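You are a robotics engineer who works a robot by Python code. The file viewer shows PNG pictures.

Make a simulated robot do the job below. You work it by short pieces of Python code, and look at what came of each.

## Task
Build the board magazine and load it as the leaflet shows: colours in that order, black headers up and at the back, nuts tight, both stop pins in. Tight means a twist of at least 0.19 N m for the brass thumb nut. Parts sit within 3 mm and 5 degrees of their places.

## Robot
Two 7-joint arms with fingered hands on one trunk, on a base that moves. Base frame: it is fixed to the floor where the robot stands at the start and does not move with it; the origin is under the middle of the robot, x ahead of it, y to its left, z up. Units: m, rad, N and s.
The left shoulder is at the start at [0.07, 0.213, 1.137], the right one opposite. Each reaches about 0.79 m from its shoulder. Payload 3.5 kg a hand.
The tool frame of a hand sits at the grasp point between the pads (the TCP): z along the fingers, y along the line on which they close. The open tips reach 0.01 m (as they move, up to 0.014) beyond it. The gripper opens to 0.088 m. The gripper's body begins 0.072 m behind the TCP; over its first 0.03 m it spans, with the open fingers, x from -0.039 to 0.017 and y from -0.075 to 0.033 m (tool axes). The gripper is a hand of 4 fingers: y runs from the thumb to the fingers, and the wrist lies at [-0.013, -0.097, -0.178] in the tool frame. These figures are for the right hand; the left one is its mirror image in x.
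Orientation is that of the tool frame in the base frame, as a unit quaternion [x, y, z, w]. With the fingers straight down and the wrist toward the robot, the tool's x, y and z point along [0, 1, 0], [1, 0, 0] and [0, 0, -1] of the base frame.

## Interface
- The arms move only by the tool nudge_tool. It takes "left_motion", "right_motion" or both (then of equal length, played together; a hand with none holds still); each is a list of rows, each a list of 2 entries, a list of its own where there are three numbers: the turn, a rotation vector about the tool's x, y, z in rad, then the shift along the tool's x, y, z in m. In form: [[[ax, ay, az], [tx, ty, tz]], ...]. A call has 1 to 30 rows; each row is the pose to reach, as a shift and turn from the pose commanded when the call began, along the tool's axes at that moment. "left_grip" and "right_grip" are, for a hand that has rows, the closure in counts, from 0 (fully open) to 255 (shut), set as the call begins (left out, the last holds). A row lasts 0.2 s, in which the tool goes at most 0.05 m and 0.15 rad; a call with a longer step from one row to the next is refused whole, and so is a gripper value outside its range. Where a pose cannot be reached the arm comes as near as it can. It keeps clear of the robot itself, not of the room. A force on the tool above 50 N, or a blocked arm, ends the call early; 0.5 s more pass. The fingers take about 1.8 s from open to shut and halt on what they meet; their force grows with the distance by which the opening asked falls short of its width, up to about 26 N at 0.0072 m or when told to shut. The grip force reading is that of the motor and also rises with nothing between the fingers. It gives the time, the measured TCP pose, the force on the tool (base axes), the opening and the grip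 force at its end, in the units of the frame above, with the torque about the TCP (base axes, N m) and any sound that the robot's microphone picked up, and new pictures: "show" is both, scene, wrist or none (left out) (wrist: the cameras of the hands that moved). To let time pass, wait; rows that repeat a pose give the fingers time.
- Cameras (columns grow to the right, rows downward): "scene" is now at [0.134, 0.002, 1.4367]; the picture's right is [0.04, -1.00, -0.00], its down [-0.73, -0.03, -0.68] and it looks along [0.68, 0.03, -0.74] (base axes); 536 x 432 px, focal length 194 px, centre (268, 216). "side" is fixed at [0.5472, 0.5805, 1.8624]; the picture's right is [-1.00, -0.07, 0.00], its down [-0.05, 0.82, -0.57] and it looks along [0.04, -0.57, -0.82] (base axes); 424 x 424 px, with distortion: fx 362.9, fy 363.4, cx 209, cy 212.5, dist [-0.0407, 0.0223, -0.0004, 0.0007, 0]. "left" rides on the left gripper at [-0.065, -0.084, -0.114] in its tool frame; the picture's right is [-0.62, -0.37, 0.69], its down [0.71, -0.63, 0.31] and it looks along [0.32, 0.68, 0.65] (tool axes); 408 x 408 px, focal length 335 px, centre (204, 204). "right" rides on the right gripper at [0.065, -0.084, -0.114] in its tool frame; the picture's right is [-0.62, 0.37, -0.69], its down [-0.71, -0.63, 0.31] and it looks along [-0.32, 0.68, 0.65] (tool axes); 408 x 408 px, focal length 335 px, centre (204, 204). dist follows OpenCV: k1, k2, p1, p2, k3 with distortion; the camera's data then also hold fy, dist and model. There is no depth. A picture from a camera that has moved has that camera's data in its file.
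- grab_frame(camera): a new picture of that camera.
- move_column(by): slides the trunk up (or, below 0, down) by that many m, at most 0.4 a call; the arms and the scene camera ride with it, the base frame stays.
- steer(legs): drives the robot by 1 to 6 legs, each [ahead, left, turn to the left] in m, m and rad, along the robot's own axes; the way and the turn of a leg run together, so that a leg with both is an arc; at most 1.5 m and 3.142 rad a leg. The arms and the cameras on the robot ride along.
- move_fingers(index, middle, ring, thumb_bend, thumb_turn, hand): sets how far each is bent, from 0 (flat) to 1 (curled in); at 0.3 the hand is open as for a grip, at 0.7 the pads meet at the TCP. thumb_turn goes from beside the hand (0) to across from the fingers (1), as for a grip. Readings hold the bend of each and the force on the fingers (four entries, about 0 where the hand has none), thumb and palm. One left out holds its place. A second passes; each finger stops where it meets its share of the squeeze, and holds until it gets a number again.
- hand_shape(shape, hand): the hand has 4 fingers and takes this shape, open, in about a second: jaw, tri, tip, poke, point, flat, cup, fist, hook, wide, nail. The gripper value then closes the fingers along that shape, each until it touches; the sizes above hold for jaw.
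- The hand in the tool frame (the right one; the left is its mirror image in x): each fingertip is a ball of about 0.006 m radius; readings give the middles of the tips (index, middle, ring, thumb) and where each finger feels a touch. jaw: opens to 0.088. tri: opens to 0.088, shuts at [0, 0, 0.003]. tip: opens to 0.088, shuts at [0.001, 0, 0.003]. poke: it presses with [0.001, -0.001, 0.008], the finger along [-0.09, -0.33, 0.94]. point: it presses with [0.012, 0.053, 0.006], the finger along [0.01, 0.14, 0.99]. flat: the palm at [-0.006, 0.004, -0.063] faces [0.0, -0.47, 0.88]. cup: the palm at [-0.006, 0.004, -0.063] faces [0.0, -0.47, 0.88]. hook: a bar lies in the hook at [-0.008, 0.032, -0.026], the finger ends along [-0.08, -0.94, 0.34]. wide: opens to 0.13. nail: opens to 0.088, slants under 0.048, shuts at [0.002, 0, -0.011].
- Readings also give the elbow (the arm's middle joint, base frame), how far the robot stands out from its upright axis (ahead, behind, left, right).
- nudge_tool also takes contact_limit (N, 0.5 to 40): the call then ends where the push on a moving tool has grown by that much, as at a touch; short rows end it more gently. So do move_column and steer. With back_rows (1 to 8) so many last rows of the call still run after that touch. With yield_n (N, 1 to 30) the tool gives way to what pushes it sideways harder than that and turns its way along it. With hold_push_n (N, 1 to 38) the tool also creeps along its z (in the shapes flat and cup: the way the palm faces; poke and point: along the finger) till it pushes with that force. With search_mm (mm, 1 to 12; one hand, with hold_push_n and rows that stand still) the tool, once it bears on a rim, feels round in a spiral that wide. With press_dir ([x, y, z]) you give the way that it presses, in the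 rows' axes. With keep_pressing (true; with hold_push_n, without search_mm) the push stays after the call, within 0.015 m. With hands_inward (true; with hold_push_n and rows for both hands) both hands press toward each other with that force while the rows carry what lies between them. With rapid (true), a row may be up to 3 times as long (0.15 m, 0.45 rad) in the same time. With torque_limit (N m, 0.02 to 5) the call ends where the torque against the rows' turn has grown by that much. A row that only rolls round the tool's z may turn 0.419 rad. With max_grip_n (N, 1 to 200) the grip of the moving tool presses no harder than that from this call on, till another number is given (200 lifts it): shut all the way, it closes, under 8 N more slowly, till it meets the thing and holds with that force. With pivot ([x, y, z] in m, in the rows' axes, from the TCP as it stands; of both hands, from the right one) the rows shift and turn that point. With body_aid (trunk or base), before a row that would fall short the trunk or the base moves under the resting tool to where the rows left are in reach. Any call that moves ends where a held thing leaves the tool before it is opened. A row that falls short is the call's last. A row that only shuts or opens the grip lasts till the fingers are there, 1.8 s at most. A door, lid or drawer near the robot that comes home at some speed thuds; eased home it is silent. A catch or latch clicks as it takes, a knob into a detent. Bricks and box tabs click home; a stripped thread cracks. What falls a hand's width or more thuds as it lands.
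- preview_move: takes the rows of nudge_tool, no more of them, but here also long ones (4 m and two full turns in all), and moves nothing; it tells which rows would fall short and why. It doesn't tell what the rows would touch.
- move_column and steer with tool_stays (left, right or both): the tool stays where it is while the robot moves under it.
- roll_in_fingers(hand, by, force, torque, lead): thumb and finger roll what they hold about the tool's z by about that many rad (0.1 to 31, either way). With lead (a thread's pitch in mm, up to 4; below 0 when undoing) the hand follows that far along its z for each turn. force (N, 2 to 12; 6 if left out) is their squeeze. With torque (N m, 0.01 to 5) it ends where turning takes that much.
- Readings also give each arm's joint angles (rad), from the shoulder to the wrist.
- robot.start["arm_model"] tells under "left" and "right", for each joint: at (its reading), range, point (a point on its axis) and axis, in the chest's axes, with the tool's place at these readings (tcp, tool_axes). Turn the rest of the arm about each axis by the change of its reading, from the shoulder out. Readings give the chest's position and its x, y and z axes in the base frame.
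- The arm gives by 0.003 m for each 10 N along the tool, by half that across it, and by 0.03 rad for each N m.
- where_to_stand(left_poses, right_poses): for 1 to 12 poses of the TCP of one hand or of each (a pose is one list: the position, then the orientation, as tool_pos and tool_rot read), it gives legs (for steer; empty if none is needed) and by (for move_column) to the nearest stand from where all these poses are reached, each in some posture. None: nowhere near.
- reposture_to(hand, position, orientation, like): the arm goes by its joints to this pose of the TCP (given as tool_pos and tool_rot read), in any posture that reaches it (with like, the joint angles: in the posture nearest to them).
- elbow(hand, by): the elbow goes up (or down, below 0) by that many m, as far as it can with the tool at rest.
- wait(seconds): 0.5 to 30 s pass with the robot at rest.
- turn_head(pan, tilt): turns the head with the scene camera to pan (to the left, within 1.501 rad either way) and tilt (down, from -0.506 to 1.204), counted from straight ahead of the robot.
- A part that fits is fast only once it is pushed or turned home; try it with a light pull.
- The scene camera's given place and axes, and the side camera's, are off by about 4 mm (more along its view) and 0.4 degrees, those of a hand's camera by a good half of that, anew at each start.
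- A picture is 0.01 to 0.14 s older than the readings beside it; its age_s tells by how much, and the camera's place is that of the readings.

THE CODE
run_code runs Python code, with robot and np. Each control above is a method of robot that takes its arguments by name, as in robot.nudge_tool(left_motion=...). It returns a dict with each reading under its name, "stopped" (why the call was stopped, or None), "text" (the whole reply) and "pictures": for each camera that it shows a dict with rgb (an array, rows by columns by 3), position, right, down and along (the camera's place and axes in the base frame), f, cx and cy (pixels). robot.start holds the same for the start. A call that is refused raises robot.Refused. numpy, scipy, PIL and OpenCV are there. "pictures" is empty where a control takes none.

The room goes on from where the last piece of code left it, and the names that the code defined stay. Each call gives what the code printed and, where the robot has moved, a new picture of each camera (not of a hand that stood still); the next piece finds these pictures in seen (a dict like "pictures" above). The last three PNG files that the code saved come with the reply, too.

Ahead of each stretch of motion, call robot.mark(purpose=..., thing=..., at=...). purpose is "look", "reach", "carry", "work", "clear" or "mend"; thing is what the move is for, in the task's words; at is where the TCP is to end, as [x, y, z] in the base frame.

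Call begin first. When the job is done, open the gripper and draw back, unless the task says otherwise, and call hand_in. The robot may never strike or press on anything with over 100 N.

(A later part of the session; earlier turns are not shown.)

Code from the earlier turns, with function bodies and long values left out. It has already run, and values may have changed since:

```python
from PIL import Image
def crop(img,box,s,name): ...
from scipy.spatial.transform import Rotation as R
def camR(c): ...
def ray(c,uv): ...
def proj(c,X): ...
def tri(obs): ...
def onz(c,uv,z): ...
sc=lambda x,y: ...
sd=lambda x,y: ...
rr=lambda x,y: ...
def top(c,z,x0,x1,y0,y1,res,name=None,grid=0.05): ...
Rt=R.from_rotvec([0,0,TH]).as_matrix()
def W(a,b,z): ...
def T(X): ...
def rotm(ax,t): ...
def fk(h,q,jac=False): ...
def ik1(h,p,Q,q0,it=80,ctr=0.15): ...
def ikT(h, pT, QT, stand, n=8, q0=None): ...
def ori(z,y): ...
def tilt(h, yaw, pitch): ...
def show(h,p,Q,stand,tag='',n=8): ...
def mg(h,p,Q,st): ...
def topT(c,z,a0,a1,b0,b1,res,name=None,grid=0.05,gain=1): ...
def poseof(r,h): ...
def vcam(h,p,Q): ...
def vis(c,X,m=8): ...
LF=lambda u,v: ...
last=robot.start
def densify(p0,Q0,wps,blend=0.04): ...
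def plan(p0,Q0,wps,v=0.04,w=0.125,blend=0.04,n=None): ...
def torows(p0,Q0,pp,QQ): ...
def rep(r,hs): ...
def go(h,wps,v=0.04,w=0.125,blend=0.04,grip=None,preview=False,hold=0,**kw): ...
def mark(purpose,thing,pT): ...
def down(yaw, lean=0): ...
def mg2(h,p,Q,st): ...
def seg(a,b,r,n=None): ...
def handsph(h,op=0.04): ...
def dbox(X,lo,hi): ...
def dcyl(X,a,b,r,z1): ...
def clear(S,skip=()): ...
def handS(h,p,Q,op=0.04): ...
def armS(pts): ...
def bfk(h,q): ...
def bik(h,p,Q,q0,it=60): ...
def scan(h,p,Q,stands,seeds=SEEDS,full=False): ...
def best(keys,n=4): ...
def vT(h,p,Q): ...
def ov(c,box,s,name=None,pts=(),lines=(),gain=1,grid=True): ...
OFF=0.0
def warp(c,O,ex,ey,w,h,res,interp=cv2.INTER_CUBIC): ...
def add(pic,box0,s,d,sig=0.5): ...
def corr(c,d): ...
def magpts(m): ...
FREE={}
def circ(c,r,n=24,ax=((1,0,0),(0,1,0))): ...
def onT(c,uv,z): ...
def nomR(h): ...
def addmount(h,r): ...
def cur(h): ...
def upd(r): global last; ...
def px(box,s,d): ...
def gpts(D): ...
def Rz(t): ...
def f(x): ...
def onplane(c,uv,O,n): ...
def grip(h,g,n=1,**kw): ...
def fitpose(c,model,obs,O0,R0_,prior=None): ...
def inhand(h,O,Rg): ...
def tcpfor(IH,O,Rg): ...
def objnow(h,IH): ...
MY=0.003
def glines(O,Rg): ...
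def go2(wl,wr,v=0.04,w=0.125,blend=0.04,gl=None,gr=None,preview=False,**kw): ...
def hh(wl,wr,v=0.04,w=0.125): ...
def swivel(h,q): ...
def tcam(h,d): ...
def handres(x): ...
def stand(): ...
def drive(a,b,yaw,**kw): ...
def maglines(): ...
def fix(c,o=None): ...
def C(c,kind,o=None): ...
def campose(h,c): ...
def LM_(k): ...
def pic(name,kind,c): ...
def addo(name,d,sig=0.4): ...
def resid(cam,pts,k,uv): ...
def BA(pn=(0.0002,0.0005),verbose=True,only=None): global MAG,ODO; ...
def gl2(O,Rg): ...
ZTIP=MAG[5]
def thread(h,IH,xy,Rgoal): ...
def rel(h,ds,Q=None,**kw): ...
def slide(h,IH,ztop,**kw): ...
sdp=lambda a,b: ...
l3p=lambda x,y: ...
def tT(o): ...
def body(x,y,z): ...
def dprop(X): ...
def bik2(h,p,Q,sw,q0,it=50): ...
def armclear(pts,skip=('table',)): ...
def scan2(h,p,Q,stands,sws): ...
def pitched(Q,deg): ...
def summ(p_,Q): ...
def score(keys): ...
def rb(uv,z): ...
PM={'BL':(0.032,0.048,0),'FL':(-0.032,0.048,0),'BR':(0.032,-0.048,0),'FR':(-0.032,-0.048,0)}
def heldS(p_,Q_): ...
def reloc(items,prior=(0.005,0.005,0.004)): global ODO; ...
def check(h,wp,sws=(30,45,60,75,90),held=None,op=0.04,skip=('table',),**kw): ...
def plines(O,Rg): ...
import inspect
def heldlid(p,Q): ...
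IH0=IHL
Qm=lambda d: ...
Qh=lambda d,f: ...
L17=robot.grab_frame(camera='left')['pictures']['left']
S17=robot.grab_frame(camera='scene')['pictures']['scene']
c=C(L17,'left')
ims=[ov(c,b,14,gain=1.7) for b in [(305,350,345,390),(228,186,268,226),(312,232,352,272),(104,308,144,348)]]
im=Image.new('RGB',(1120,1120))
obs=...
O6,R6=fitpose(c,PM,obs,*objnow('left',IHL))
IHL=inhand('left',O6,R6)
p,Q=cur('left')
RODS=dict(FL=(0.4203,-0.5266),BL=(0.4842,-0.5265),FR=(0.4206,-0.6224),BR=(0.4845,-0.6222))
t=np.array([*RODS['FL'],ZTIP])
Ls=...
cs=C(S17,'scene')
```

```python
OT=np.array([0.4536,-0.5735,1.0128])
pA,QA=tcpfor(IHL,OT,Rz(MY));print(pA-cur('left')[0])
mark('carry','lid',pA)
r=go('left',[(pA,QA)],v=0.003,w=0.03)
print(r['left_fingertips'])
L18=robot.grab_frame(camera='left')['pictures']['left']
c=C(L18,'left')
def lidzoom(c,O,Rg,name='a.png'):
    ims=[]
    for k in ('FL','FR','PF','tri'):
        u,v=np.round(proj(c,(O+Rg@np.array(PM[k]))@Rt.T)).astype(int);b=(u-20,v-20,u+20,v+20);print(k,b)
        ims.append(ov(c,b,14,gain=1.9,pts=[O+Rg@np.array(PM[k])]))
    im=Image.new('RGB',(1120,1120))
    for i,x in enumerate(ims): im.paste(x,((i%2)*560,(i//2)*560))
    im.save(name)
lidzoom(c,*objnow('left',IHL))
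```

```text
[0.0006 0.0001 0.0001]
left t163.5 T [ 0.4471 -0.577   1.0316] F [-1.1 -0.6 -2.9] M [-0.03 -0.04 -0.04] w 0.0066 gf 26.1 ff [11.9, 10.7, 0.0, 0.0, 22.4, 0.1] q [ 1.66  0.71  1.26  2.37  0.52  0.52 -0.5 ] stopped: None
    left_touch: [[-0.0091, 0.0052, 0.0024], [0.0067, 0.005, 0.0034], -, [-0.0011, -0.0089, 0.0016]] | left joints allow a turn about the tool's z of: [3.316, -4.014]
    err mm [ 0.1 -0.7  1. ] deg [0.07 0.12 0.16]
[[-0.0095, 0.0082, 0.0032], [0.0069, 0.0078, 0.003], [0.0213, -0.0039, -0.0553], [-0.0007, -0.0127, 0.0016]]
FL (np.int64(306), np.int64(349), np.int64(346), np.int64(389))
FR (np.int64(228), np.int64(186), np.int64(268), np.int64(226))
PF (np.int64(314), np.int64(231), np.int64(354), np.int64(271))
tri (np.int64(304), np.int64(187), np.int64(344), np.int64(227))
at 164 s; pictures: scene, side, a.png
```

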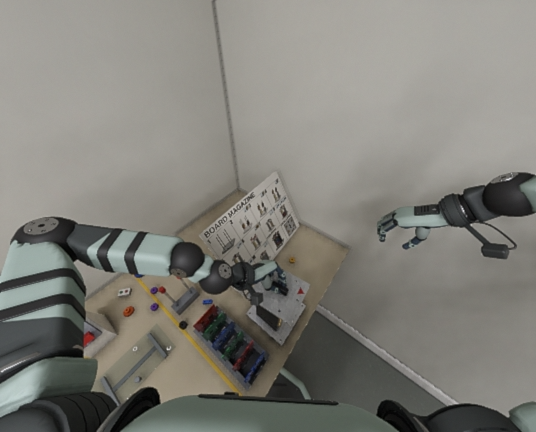

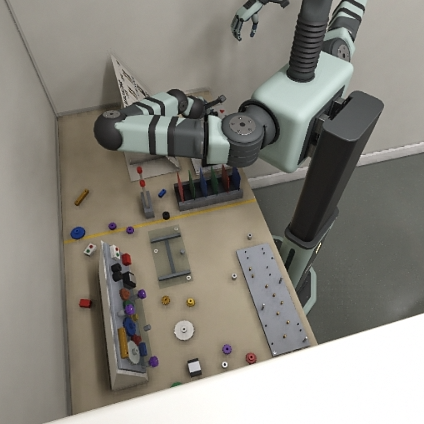

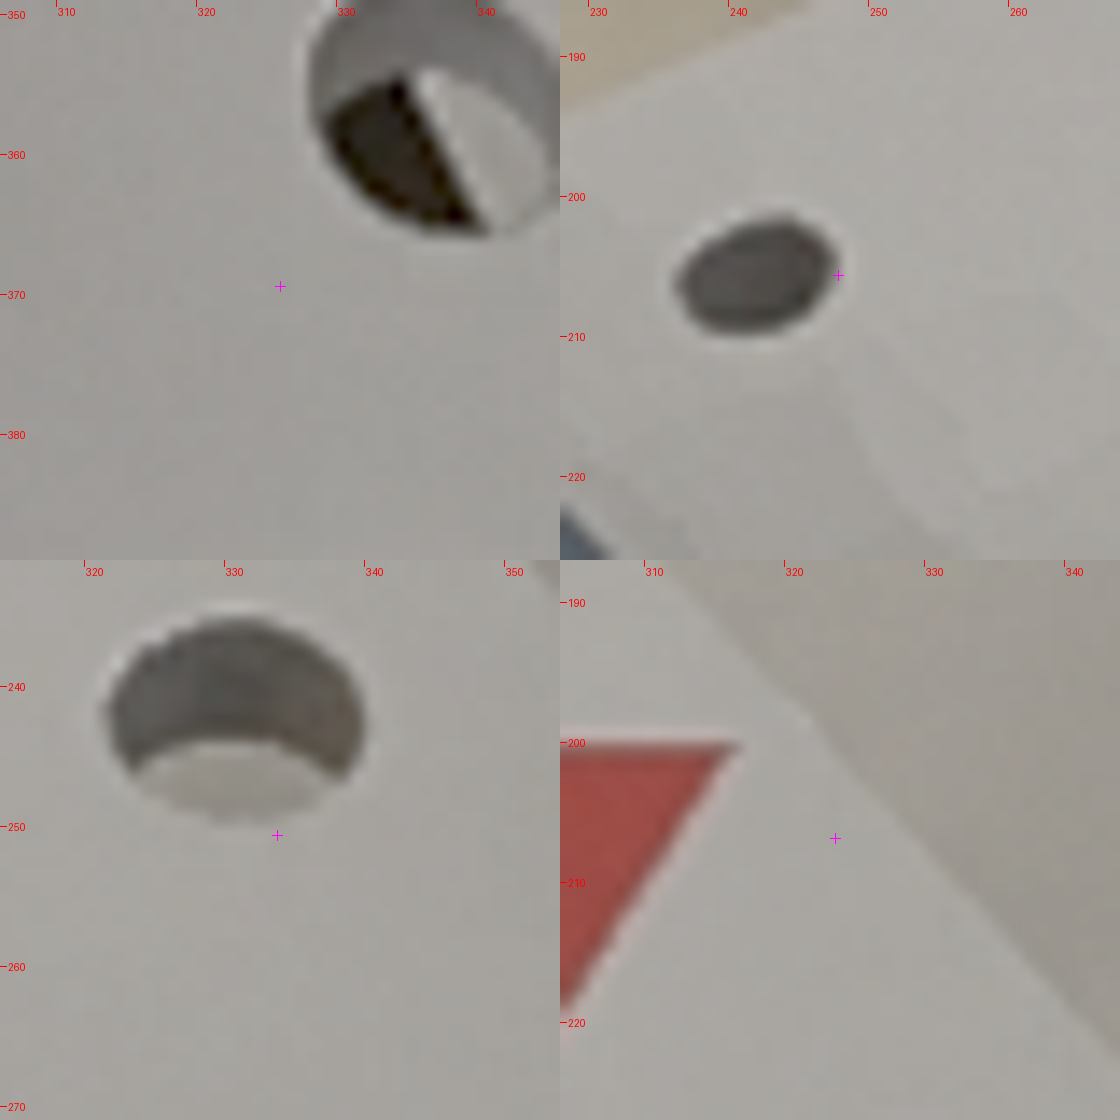

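```python
from scipy import ndimage as ndi
def findlid(c,O,Rg):
    # refine by edge matching of hole rims and the triangle
    return None
ov(c,(0,0,408,408),2.6,'a.png',lines=maglines())
obs={'FL':np.array([337.6,356.3]),'FR':np.array([228+(757-560)/14,186+276/14]),'PF':np.array([314+236/14,231+(720-560)/14]),'tri':np.array([304+(742-560)/14,187+(745-560)/14])}
O7,R7=fitpose(c,PM,obs,*objnow('left',IHL))
print(O7,np.degrees(R.from_matrix(R7).as_euler('xyz')))
ov(c,(0,0,408,408),2.6,'a.png',lines=maglines()+plines(O7,R7))
```

```text
res [-0.   0.3  0.5 -0.2  0.3 -0.5 -0.7  0.4] sd [ 0.4  0.6  2.  18.6 14.1  3.3]
[ 0.4514 -0.5746  1.011 ] [-0.5526  1.0117  6.0035]
at 164 s; pictures: a.png
```

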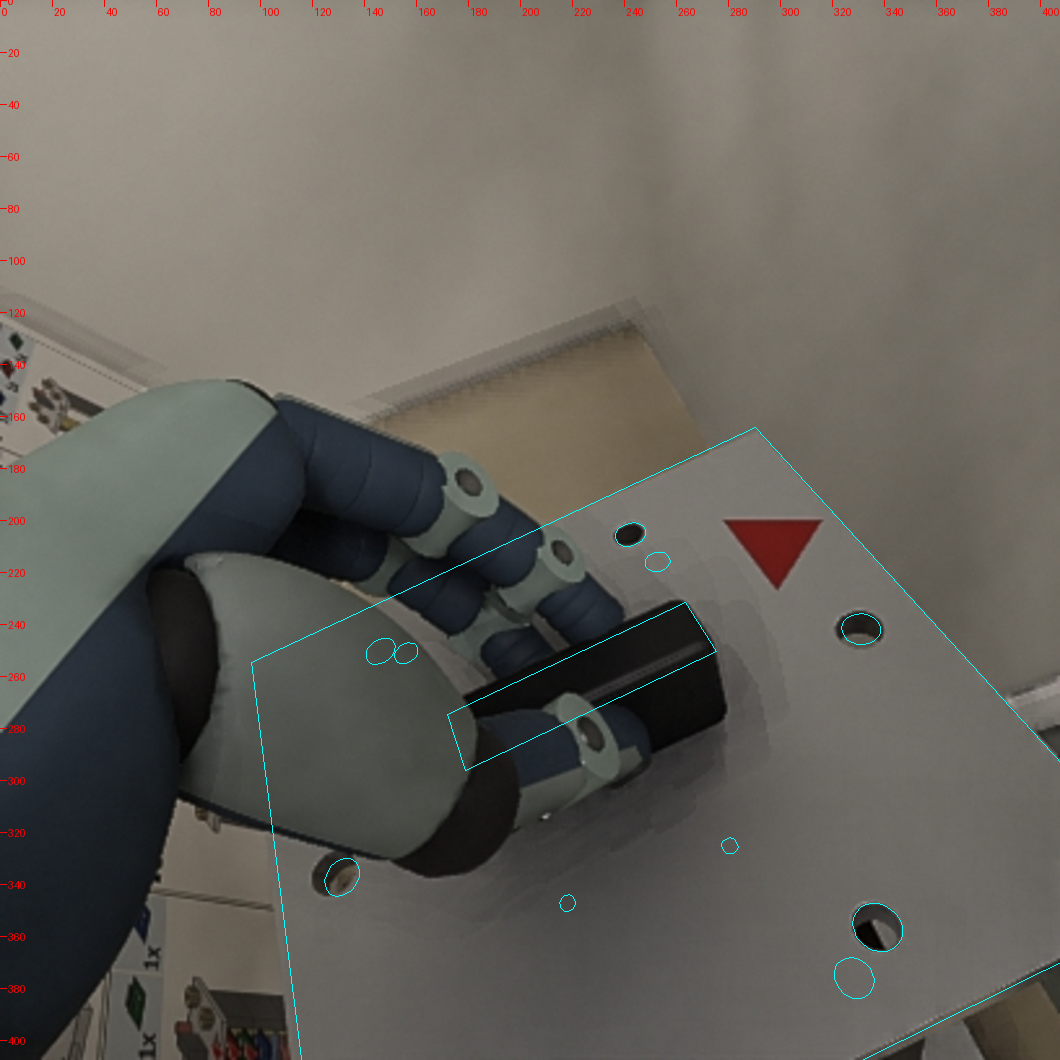

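```python
obs['PB']=np.array([336,874])/2.6;obs['cFR']=np.array([754,427])/2.6
O7,R7=fitpose(c,PM,obs,O7,R7)
print(O7,np.degrees(R.from_matrix(R7).as_euler('xyz')))
IHL=inhand('left',O7,R7)
pA,QA=tcpfor(IHL,OT,Rz(MY));print(pA-cur('left')[0])
mark('carry','lid',pA)
r=go('left',[(pA,QA)],v=0.003,w=0.03,grip=255,max_grip_n=12,hold=2)
print(r['left_fingertips'])
L19=robot.grab_frame(camera='left')['pictures']['left']
c=C(L19,'left')
ov(c,(100,150,380,408),4,'a.png',lines=maglines()+plines(*objnow('left',IHL)))
```

```text
res [-0.2  0.4  0.2 -0.8  0.4 -0.7 -0.6  0.3  0.2  0.1  0.1  0.6] sd [0.1 0.2 0.3 6.5 6.  2.2]
[ 0.4516 -0.5742  1.0126] [-0.3784  0.2866  5.9113]
[0.0017 0.001  0.0002]
left t165.2 T [ 0.4474 -0.5757  1.0304] F [ 0.5  0.2 -3.3] M [-0.01 -0.01  0.01] w 0.008 gf 11.8 ff [6.0, 4.2, 0.1, 0.0, 10.3, 0.0] q [ 1.66  0.73  1.26  2.33  0.5   0.39 -0.6 ] stopped: None
    left_mean force: [0.19, -0.15, -3.18] | left_touch: [[-0.0082, 0.0052, 0.0025], [0.0073, 0.004, 0.0034], -, [-0.0006, -0.0088, 0.0038]] | right_mean force: [-0.18, -0.11, -0.18] | left joints allow a turn about the tool's z of: [3.316, -4.014]
    err mm [-0.7 -0.2 -0.4] deg [ 0.08  0.11 -0.08]
[[-0.008, 0.0089, 0.0029], [0.0085, 0.008, 0.0036], [0.0213, -0.0039, -0.0553], [-0.0006, -0.0136, 0.003]]
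at 165 s; pictures: scene, left, side, a.png
```

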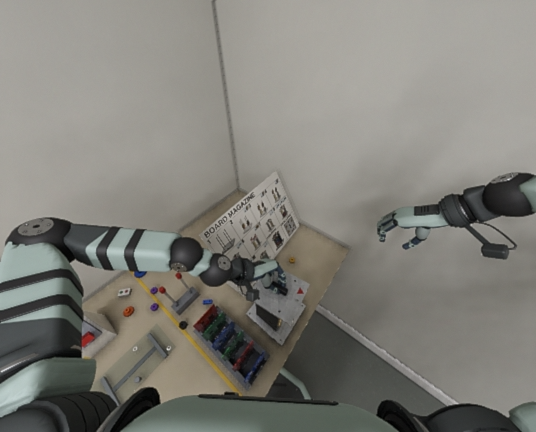

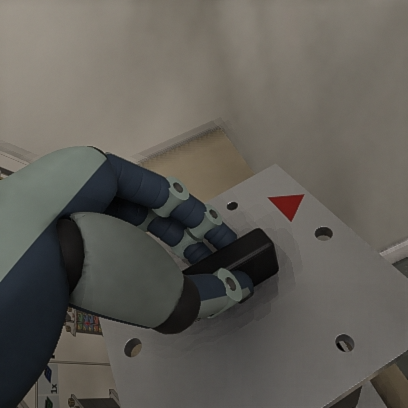

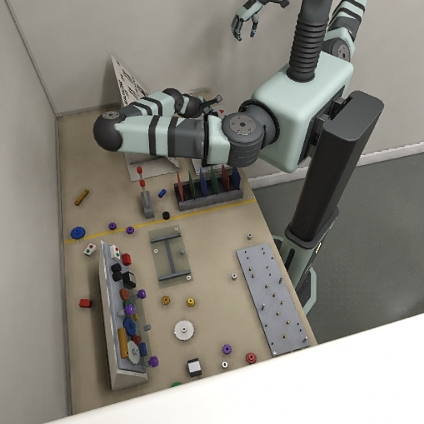

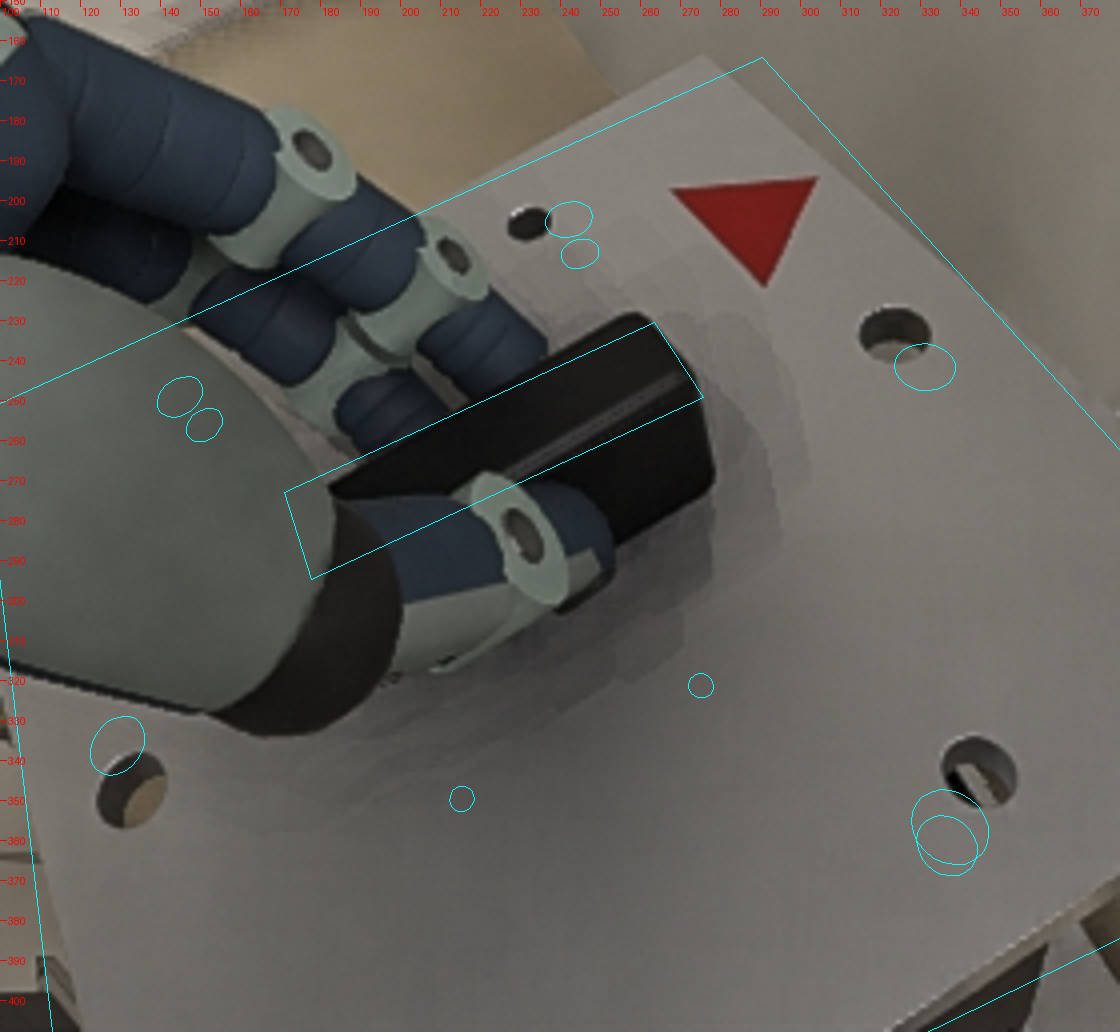

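```python
obs=px((100,150),4,{'FR':(529,224),'PF':(895,334),'FL':(980,772),'PB':(131,790),'cFR':(704,54),'tri':(820,177)})
O7,R7=fitpose(c,PM,obs,*objnow('left',IHL))
print(O7,np.degrees(R.from_matrix(R7).as_euler('xyz')))
IHL=inhand('left',O7,R7)
def lidrep(O,Rg):
    p,Q=cur('left')
    print('in tool',np.degrees(R.from_matrix(IHL[1]@IH0[1].T).as_rotvec()),IHL[0]-IH0[0])
    for k,t in zip(('ind','mid','ring','thumb'),last['left_fingertips']): print(k,Rg.T@(p+Q@np.array(t)-O))
    for k,(a,b) in RODS.items(): print(k,np.round((Rg.T@(np.array([a+0.0012,b+0.001,ZTIP])-O)-PM[k])*1000,1))
lidrep(O7,R7)
```

```text
res [ 0.6 -0.2  0.6 -0.6 -0.4  0.  -0.1  0.1 -0.8 -0.2  0.   0.8] sd [0.1 0.2 0.3 6.5 5.9 2.3]
[ 0.4525 -0.5729  1.0126] [0.6179 0.4717 6.3672]
in tool [ 4.9029 -2.2494 -4.0034] [ 0.0019 -0.0036  0.0034]
ind [-0.0134 -0.0105  0.0215]
mid [ 0.0003 -0.0108  0.0122]
ring [0.0429 0.0004 0.0551]
thumb [-0.0059  0.0114  0.0166]
FL [  6.5   2.4 -10.1]
BL [ 6.  -4.6 -9.5]
FR [-3.9  3.2 -9.2]
BR [-4.3 -3.7 -8.6]
at 165 s; pictures: none, as the robot has not moved
```

```python
pA,QA=tcpfor(IHL,OT+[0,0,0.0006],Rz(MY));print(pA-cur('left')[0])
mark('carry','lid',pA)
r=go('left',[(pA,QA)],v=0.003,w=0.03,hold=2)
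print(r['left_fingertips'])
L20=robot.grab_frame(camera='left')['pictures']['left']
c=C(L20,'left')
ov(c,(100,150,380,408),4,'a.png',lines=maglines()+plines(*objnow('left',IHL)))
```

```text
[0.0006 0.0001 0.0007]
left t166.9 T [ 0.4489 -0.576   1.0315] F [ 0.6  0.1 -4.2] M [-0.01 -0.02  0.01] w 0.008 gf 11.8 ff [5.6, 4.6, 0.0, 0.1, 10.0, 0.1] q [ 1.67  0.74  1.25  2.28  0.48  0.27 -0.71] stopped: None
    left_mean force: [0.39, -0.02, -3.71] | left_touch: [[-0.0073, 0.0046, 0.003], [0.0074, 0.0053, 0.0022], -, [0.0007, -0.0092, 0.0039]] | right_mean force: [0.5, -0.21, 0.15] | left joints allow a turn about the tool's z of: [3.142, -4.189]
    err mm [ 0.8  0.  -0.9] deg [ 0.3  -0.12  0.31]
[[-0.0076, 0.0091, 0.0029], [0.0091, 0.0088, 0.0038], [0.0213, -0.0039, -0.0553], [0.0004, -0.0131, 0.0033]]
at 167 s; pictures: scene, left, side, a.png
```

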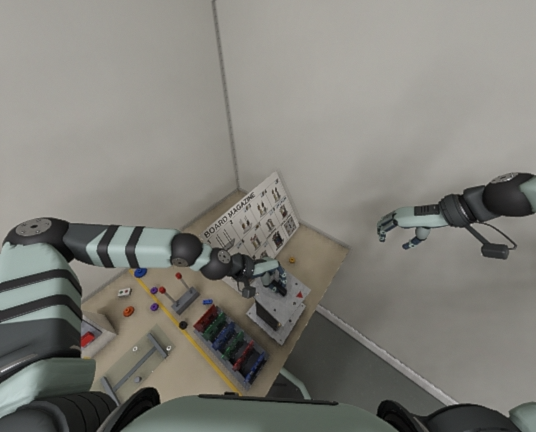

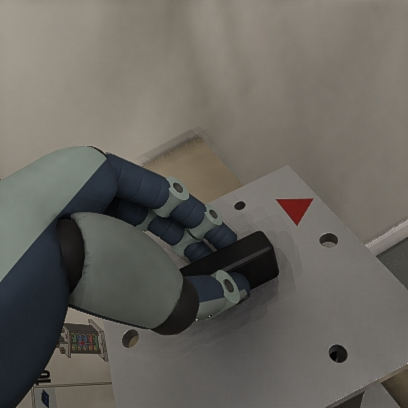

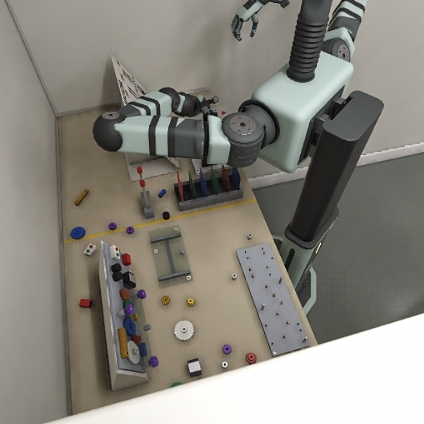

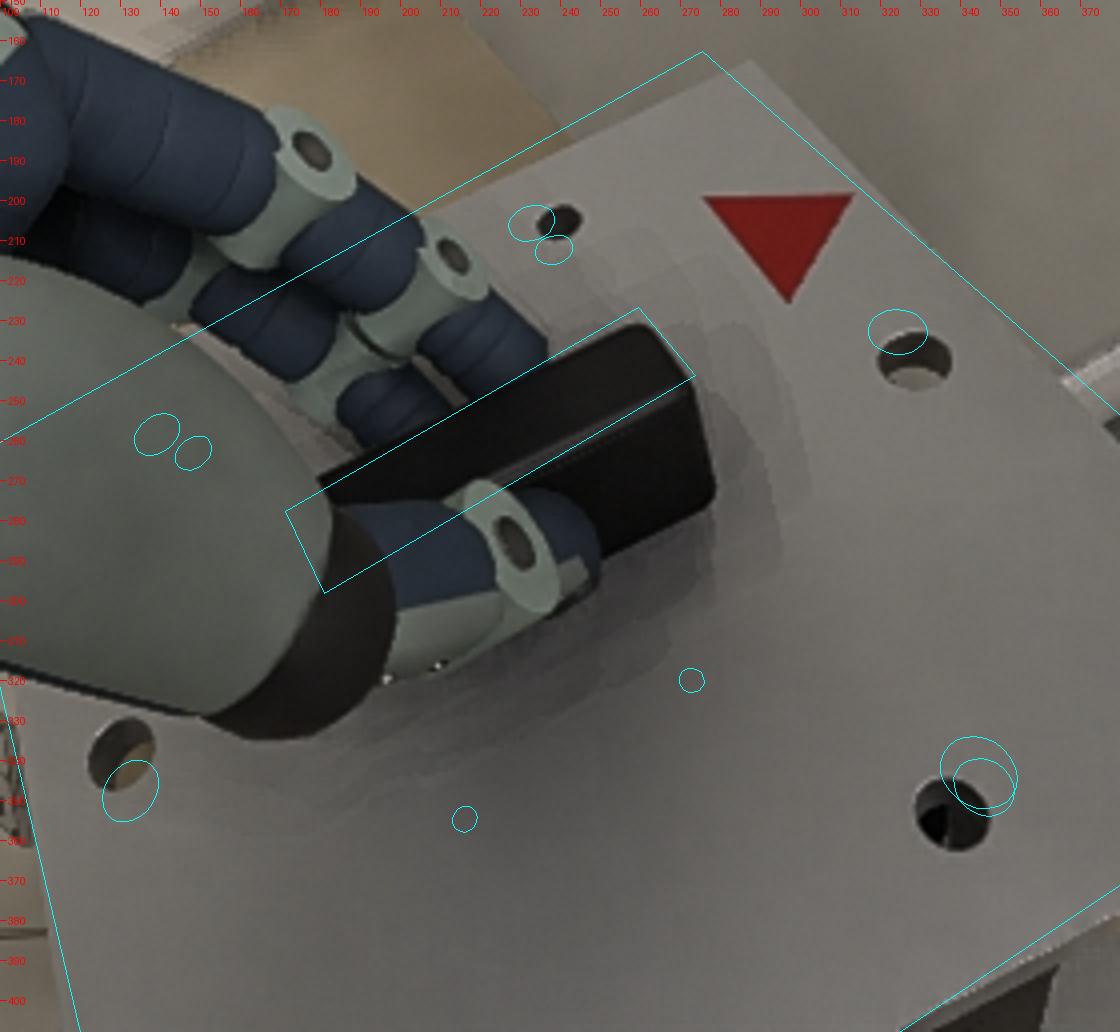

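```python
obs=px((100,150),4,{'FR':(559,222),'PF':(914,361),'FL':(953,814),'PB':(121,755),'cFR':(751,59),'tri':(856,193)})
O7,R7=fitpose(c,PM,obs,*objnow('left',IHL))
print(O7,np.degrees(R.from_matrix(R7).as_euler('xyz')))
IHL=inhand('left',O7,R7);lidrep(O7,R7)
r=robot.grab_frame(camera='left');print(r['time'])
c2=C(r['pictures']['left'],'left')
t=np.array([0.4203+0.0012,-0.5266+0.001,ZTIP])
ov(c2,(318,333,358,373),22,'a.png',gain=2.4,lines=[circ(t,0.0022),circ(t-[0,0,0.0008],0.003),O7+circ(PM['FL'],0.0035)@R7.T,O7+circ(np.array(PM['FL'])-[0,0,0.008],0.0035)@R7.T])
ov(c2,(318,333,358,373),22,'b.png',gain=2.4)
```

```text
res [ 0.5 -0.1  0.9 -0.7 -0.4  0.1 -0.   0.  -0.8 -0.2 -0.2  0.9] sd [0.1 0.2 0.3 6.9 5.2 2.1]
[ 0.4549 -0.5742  1.012 ] [ 0.4727  0.3121 -4.7218]
in tool [ 7.8668 -2.5818  0.2913] [ 0.0026 -0.0028  0.0037]
ind [-0.0127 -0.011   0.0219]
mid [ 0.0011 -0.0107  0.0124]
ring [0.0418 0.0053 0.056 ]
thumb [-0.0068  0.0112  0.0164]
FL [-5.2 -2.4 -9.2]
BL [-5.5  3.  -8.9]
FR [ 3.  -1.8 -8.4]
BR [ 2.7  3.6 -8.1]
Traceback (most recent call last):
  File "code106", line 6, in <module>
    r=robot.grab_frame(camera='left');print(r['time'])
                                            ~^^^^^^^^
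KeyError: 'time'
at 167 s; pictures: none, as the robot has not moved
```

```python
tFL=np.array([0.4203+0.0012,-0.5266+0.001,ZTIP])
d=tFL-(O7+R7@np.array(PM['FL']));d[2]=0;print(d)
p0,Q0=cur('left')
ax=np.array([-0.048,-0.032,0]);ax/=np.linalg.norm(ax)   # tilt that lowers the front-left corner
Rt_=R.from_rotvec(ax*np.radians(2.5)).as_matrix();print(Rt_@np.array(PM['FL']))
p1=p0+d+[0,0,-0.0006]
piv=O7+d+[0,0,-0.008]
p2=piv+Rt_@(p1-piv)+[0,0,-0.0012]
mark('carry','lid',p2)
r=go('left',[(p1,Q0),(p2,Rt_@Q0)],v=0.0015,w=0.02,blend=0.0005,hold=2)
print(r['left_fingertips'])
L21=robot.grab_frame(camera='left')['pictures']['left']
c=C(L21,'left')
ov(c,(100,150,380,408),4,'a.png',lines=maglines()+plines(*objnow('left',IHL)),gain=1.3)
```

```text
[-0.0054 -0.0019  0.    ]
[-0.032   0.048  -0.0025]
left t169.0 T [ 0.4438 -0.5771  1.0322] F [ 0.5 -1.2  1. ] M [ 0.01 -0.01  0.04] w 0.0085 gf 12.3 ff [6.5, 4.8, 0.0, 0.0, 10.2, 0.1] q [ 1.66  0.72  1.25  2.31  0.46  0.33 -0.74] stopped: None
    left_mean force: [0.66, -1.42, 1.61] | left_touch: [[-0.0072, 0.0067, 0.003], [0.007, 0.0055, 0.0033], -, [-0.0002, -0.0086, 0.0026]] | right_mean force: [-0.6, -0.13, -0.51] | left joints allow a turn about the tool's z of: [3.142, -4.189]
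    err mm [0.9 0.1 1.1] deg [-0.26  0.05 -0.38]
[[-0.0078, 0.0088, 0.0028], [0.0073, 0.0101, 0.0035], [0.0213, -0.0039, -0.0553], [-0.0001, -0.0119, 0.0025]]
at 169 s; pictures: scene, left, side, a.png
```

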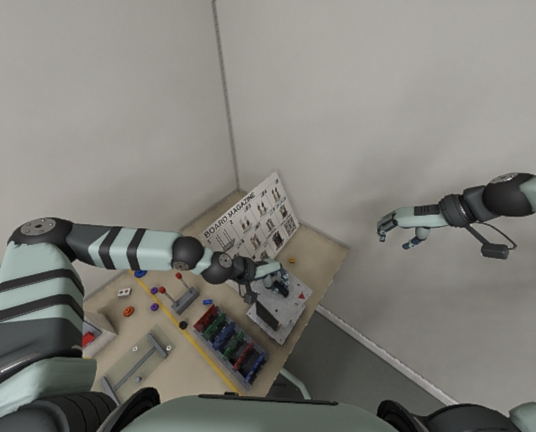

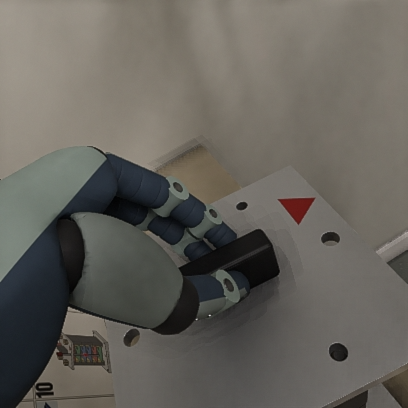

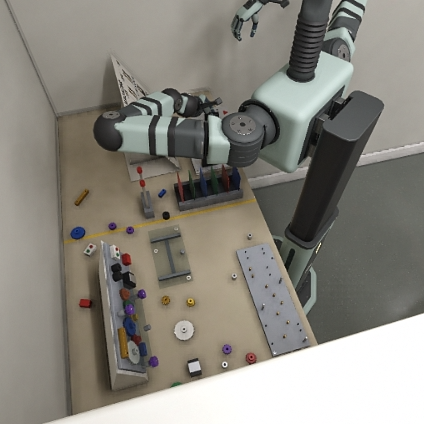

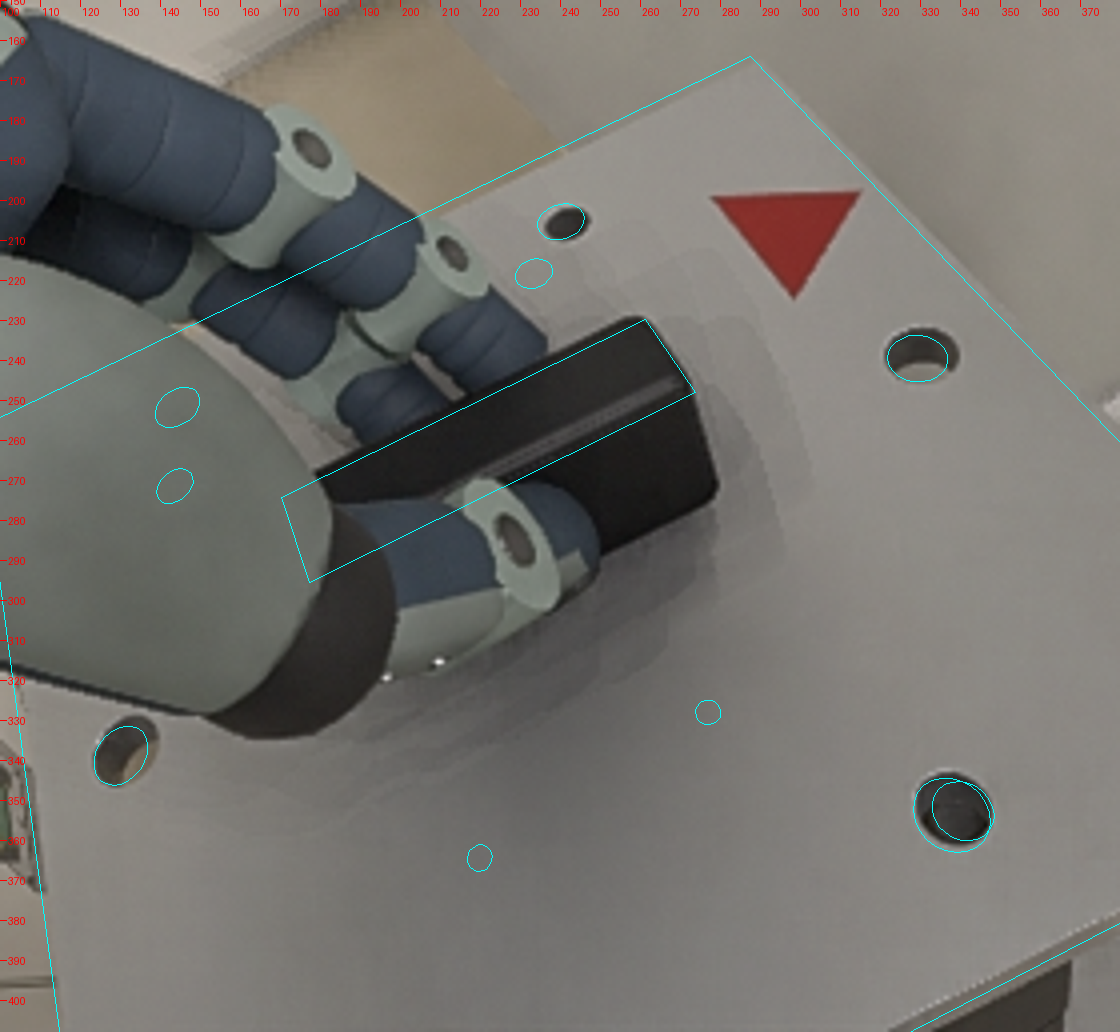

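```python
obs=px((100,150),4,{'FR':(567,223),'PF':(921,355),'FL':(955,808),'PB':(129,750),'cFR':(757,58),'tri':(863,191)})
O7,R7=fitpose(c,PM,obs,*objnow('left',IHL))
print(O7,np.degrees(R.from_matrix(R7).as_euler('xyz')))
IHL=inhand('left',O7,R7);lidrep(O7,R7)
ov(c,(318,333,358,373),22,'b.png',gain=2.4)
```

```text
res [ 0.4 -0.4  0.5 -0.4 -0.3  0.  -0.   0.2 -0.3 -0.1 -0.3  0.6] sd [0.1 0.2 0.3 6.7 4.7 2.1]
[ 0.4494 -0.5761  1.011 ] [-0.5133 -0.3196 -5.5482]
in tool [ 9.1485 -3.487   0.0197] [ 0.0021 -0.0025  0.0043]
ind [-0.0124 -0.01    0.0223]
mid [ 0.0004 -0.0114  0.0142]
ring [0.0416 0.0071 0.0567]
thumb [-0.0064  0.0107  0.0173]
FL [-0.7 -0.4 -7.1]
BL [-1.1  5.9 -7.4]
FR [ 8.8  0.3 -8. ]
BR [ 8.4  6.7 -8.3]
at 169 s; pictures: b.png
```

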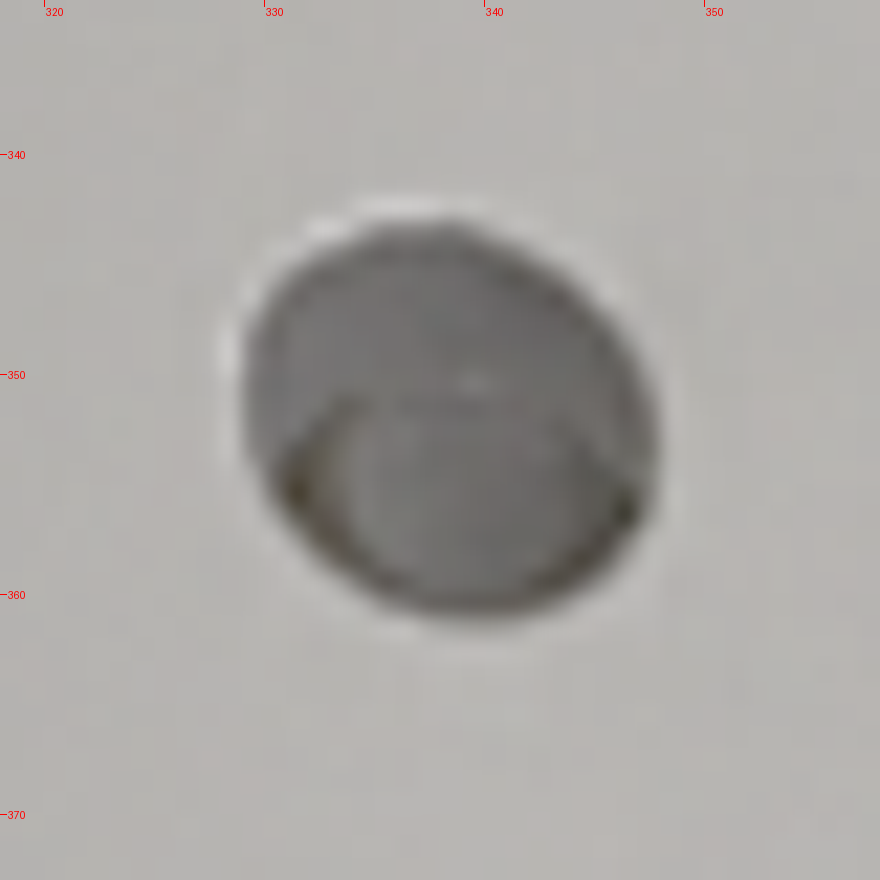

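```python
p0,Q0=cur('left');piv=O7+R7@np.array(PM['FL'])
wp=[]
for d_ in (2,4,6.0):
    Rr=Rz(np.radians(d_));wp.append((piv+Rr@(p0-piv)+[0,0,0.0003],Rr@Q0))
print(wp[-1][0]-p0)
mark('carry','lid',wp[-1][0])
r=go('left',wp,v=0.0012,w=0.02,blend=0.0005,hold=2)
print(r['left_fingertips'])
L22=robot.grab_frame(camera='left')['pictures']['left']
c=C(L22,'left')
ov(c,(100,150,380,408),4,'a.png',lines=maglines()+plines(*objnow('left',IHL)),gain=1.3)
```

```text
[0.0052 0.0026 0.0003]
left t170.9 T [ 0.4489 -0.5733  1.0309] F [ 0.   0.3 -1.4] M [ 0.    0.03 -0.01] w 0.0102 gf 12.2 ff [6.0, 5.1, 0.1, 0.0, 10.6, 0.1] q [ 1.67  0.73  1.24  2.36  0.48  0.45 -0.65] stopped: None
    left_mean force: [-0.13, -0.25, -1.31] | left_touch: [[-0.0069, 0.0051, 0.0029], [0.0071, 0.0059, 0.003], -, [-0.0003, -0.0082, 0.0021]] | right_mean force: [-0.26, 0.14, 0.29] | left joints allow a turn about the tool's z of: [3.142, -4.014]
    err mm [-0.6 -0.   0.2] deg [ 0.2  -0.15 -0.18]
[[-0.0078, 0.0088, 0.0028], [0.0066, 0.0097, 0.003], [0.0213, -0.0039, -0.0553], [-0.0001, -0.0119, 0.0025]]
at 171 s; pictures: scene, left, side, a.png
```

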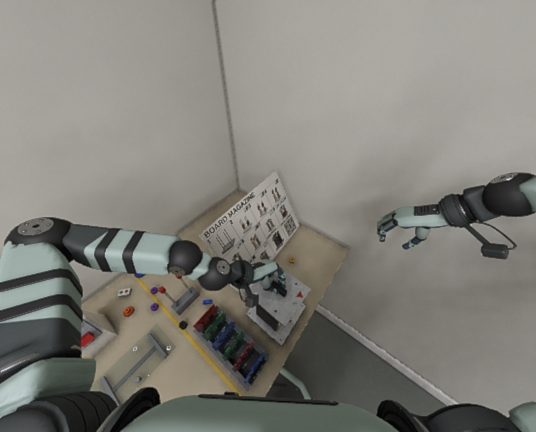

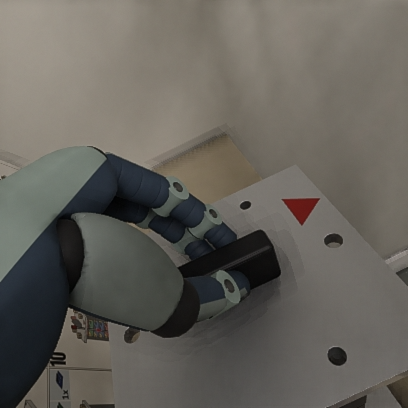

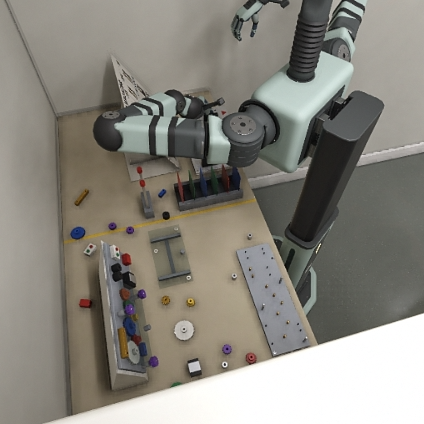

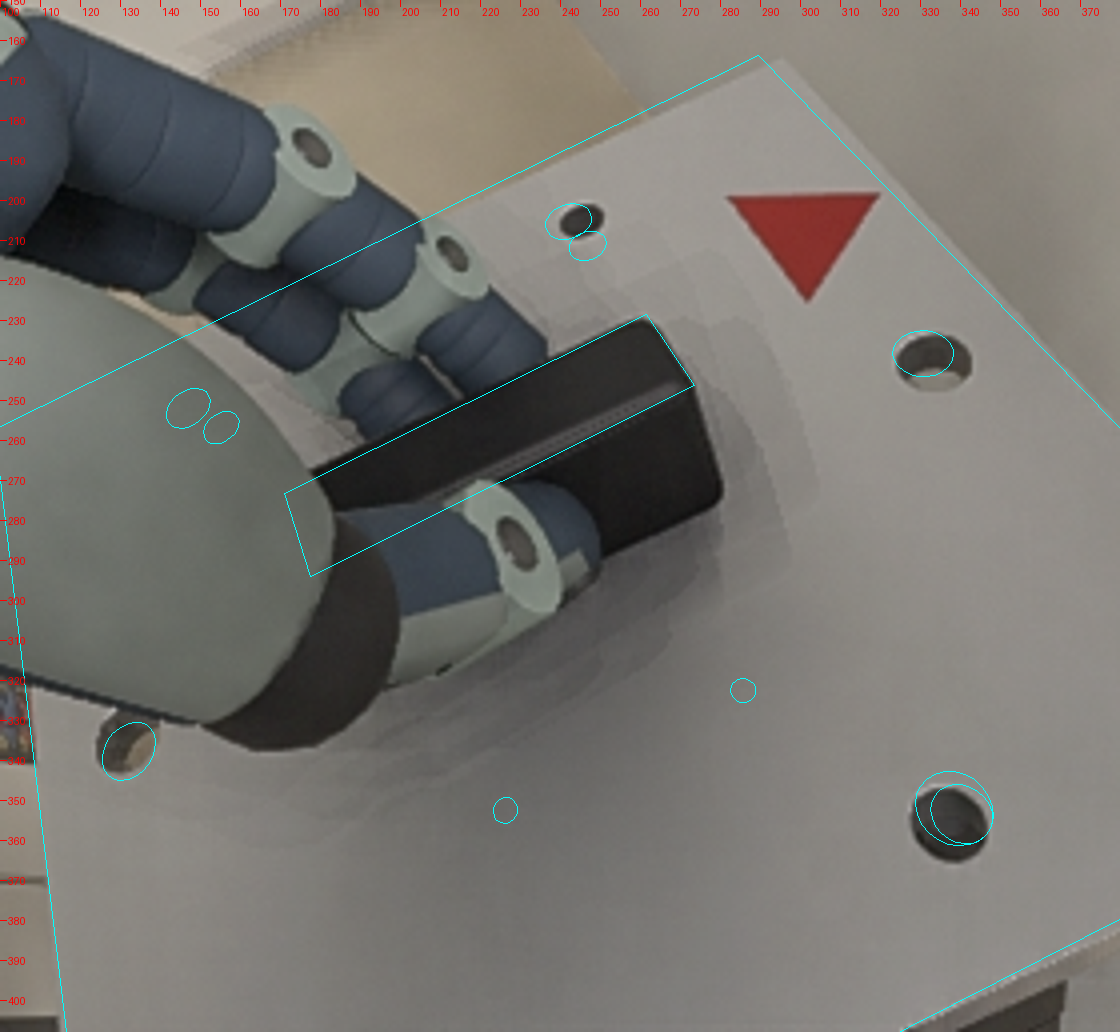

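```python
obs=px((100,150),4,{'FR':(581,220),'PF':(934,362),'FL':(950,824),'PB':(128,740),'cFR':(783,58),'tri':(882,192)})
O7,R7=fitpose(c,PM,obs,*objnow('left',IHL))
print(O7,np.degrees(R.from_matrix(R7).as_euler('xyz')))
IHL=inhand('left',O7,R7);lidrep(O7,R7)
ov(c,(318,336,358,376),22,'b.png',gain=2.4)
```

```text
res [ 0.7 -0.   0.7 -0.6 -0.3  0.1 -0.1  0.  -0.9 -0.4 -0.1  0.9] sd [0.1 0.2 0.3 6.3 4.7 2. ]
[ 0.454  -0.5723  1.0125] [ 0.6207  0.4652 -1.9127]
in tool [11.1069 -4.4083  1.3806] [ 0.0015 -0.0031  0.0034]
ind [-0.0122 -0.0107  0.0213]
mid [ 0.0003 -0.0113  0.0141]
ring [0.0405 0.009  0.0562]
thumb [-0.0069  0.0101  0.016 ]
FL [ -1.9  -2.5 -10. ]
BL [-2.1 -0.3 -9.5]
FR [ 1.6 -2.3 -9. ]
BR [ 1.4  0.1 -8.5]
at 171 s; pictures: b.png
```

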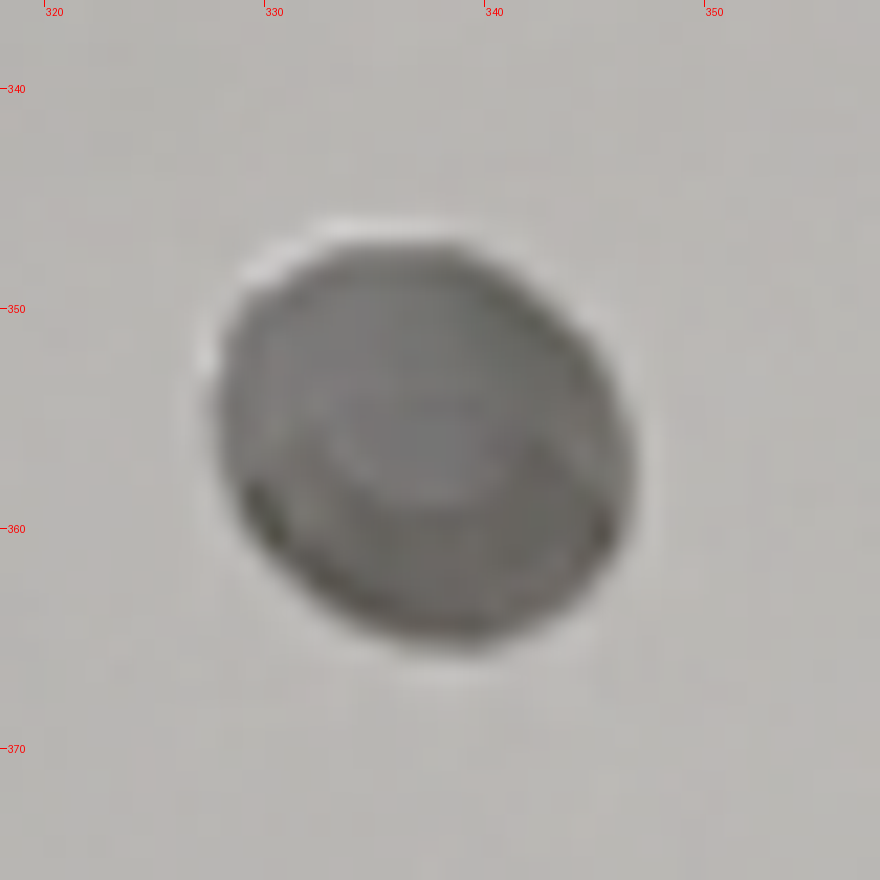

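```python
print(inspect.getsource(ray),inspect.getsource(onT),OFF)
def inlid(c,uv,O,Rg,z):
    X0=onT(c,uv,1.0);X1=onT(c,uv,1.02);a=Rg.T@(X0-O);b=Rg.T@(X1-O);t=(z-a[2])/(b[2]-a[2]);return a+t*(b-a)
c=C(L22,'left')
hole=inlid(c,(337.3,356.0),O7,R7,0);print(hole)
for z in (-0.007,-0.008,-0.009,-0.010): print(z,np.round((inlid(c,(337.4,354.5),O7,R7,z)-hole)*1000,1))
print(onT(c,(337.4,354.5),ZTIP),onT(C(L21,'left'),(339,355),ZTIP),onT(C(L17,'left'),(320.5,380.5),ZTIP))
ims=[]
for P_,b in ((L21,(323,337,353,367)),(L22,(322,341,352,371))):
    A=P_['rgb'].astype(float).mean(2)[b[1]:b[3],b[0]:b[2]];m=np.median(A[10:20,10:20])
    ims.append(Image.fromarray(np.clip((A-m)*7+128,0,255).astype(np.uint8)).resize((600,600),Image.BICUBIC))
im=Image.new('L',(1200,600));im.paste(ims[0],(0,0));im.paste(ims[1],(600,0));im.save('a.png')
```

```text
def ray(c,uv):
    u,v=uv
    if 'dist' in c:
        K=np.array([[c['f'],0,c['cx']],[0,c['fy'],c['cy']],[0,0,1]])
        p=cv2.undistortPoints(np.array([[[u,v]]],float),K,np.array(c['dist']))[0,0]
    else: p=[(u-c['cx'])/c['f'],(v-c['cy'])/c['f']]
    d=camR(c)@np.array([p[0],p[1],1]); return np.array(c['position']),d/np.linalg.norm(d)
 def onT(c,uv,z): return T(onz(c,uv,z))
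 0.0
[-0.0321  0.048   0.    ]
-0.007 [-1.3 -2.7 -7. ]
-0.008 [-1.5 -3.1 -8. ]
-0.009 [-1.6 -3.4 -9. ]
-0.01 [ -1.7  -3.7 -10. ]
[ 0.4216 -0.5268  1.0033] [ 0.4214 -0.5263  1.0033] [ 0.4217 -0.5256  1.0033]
at 171 s; pictures: a.png
```

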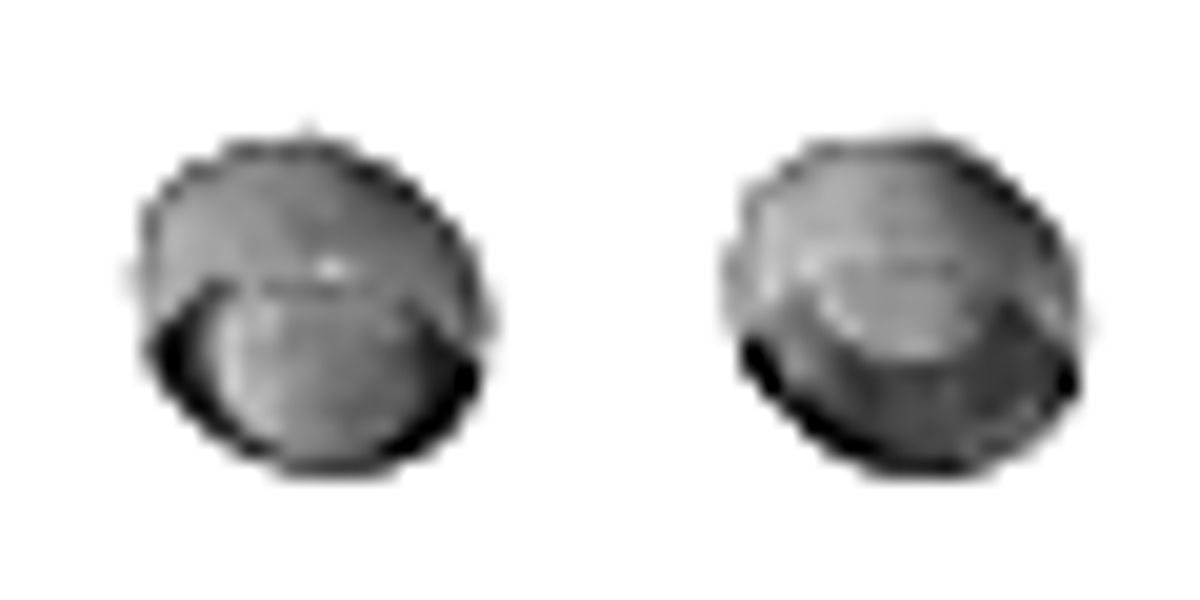

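```python
p0,Q0=cur('left');piv=O7.copy();d=np.array([0.0002,-0.0019,0])
wp=[]
for d_,f_,dz in ((1.2,0.7,0),(2.2,1,-0.0004),(3.4,1,-0.0012)):
    Rr=Rz(np.radians(d_));wp.append((piv+d*f_+Rr@(p0-piv)+[0,0,dz],Rr@Q0))
print(wp[-1][0]-p0)
mark('carry','lid',wp[-1][0])
r=go('left',wp,v=0.001,w=0.012,blend=0.0002,hold=2)
print(r['left_fingertips'])
L23=robot.grab_frame(camera='left')['pictures']['left']
c=C(L23,'left')
ov(c,(100,150,380,408),4,'a.png',lines=maglines()+plines(*objnow('left',IHL)),gain=1.3)
ov(c,(318,336,358,376),22,'b.png',gain=2.4)
```

```text
[ 0.0003 -0.0022 -0.0012]
left t172.8 T [ 0.4478 -0.5744  1.0284] F [-0.8 -0.2 -4.3] M [ 0.    0.01 -0.03] w 0.0101 gf 12.3 ff [5.6, 5.0, 0.1, 0.0, 10.7, 0.0] q [ 1.66  0.72  1.23  2.38  0.48  0.53 -0.6 ] stopped: None
    left_mean force: [-0.68, -0.2, -3.91] | left_touch: [[-0.0072, 0.0049, 0.0022], [0.0071, 0.0059, 0.0029], -, [-0.0001, -0.0094, 0.0017]] | right_mean force: [-0.07, -0.62, 0.25] | left joints allow a turn about the tool's z of: [3.142, -4.014]
    err mm [-0.3  0.5 -0.5] deg [-0.33  0.29  0.12]
[[-0.0069, 0.0088, 0.0027], [0.0068, 0.0091, 0.003], [0.0213, -0.0039, -0.0553], [0.0003, -0.0123, 0.0021]]
at 173 s; pictures: scene, left, side, a.png, b.png
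```

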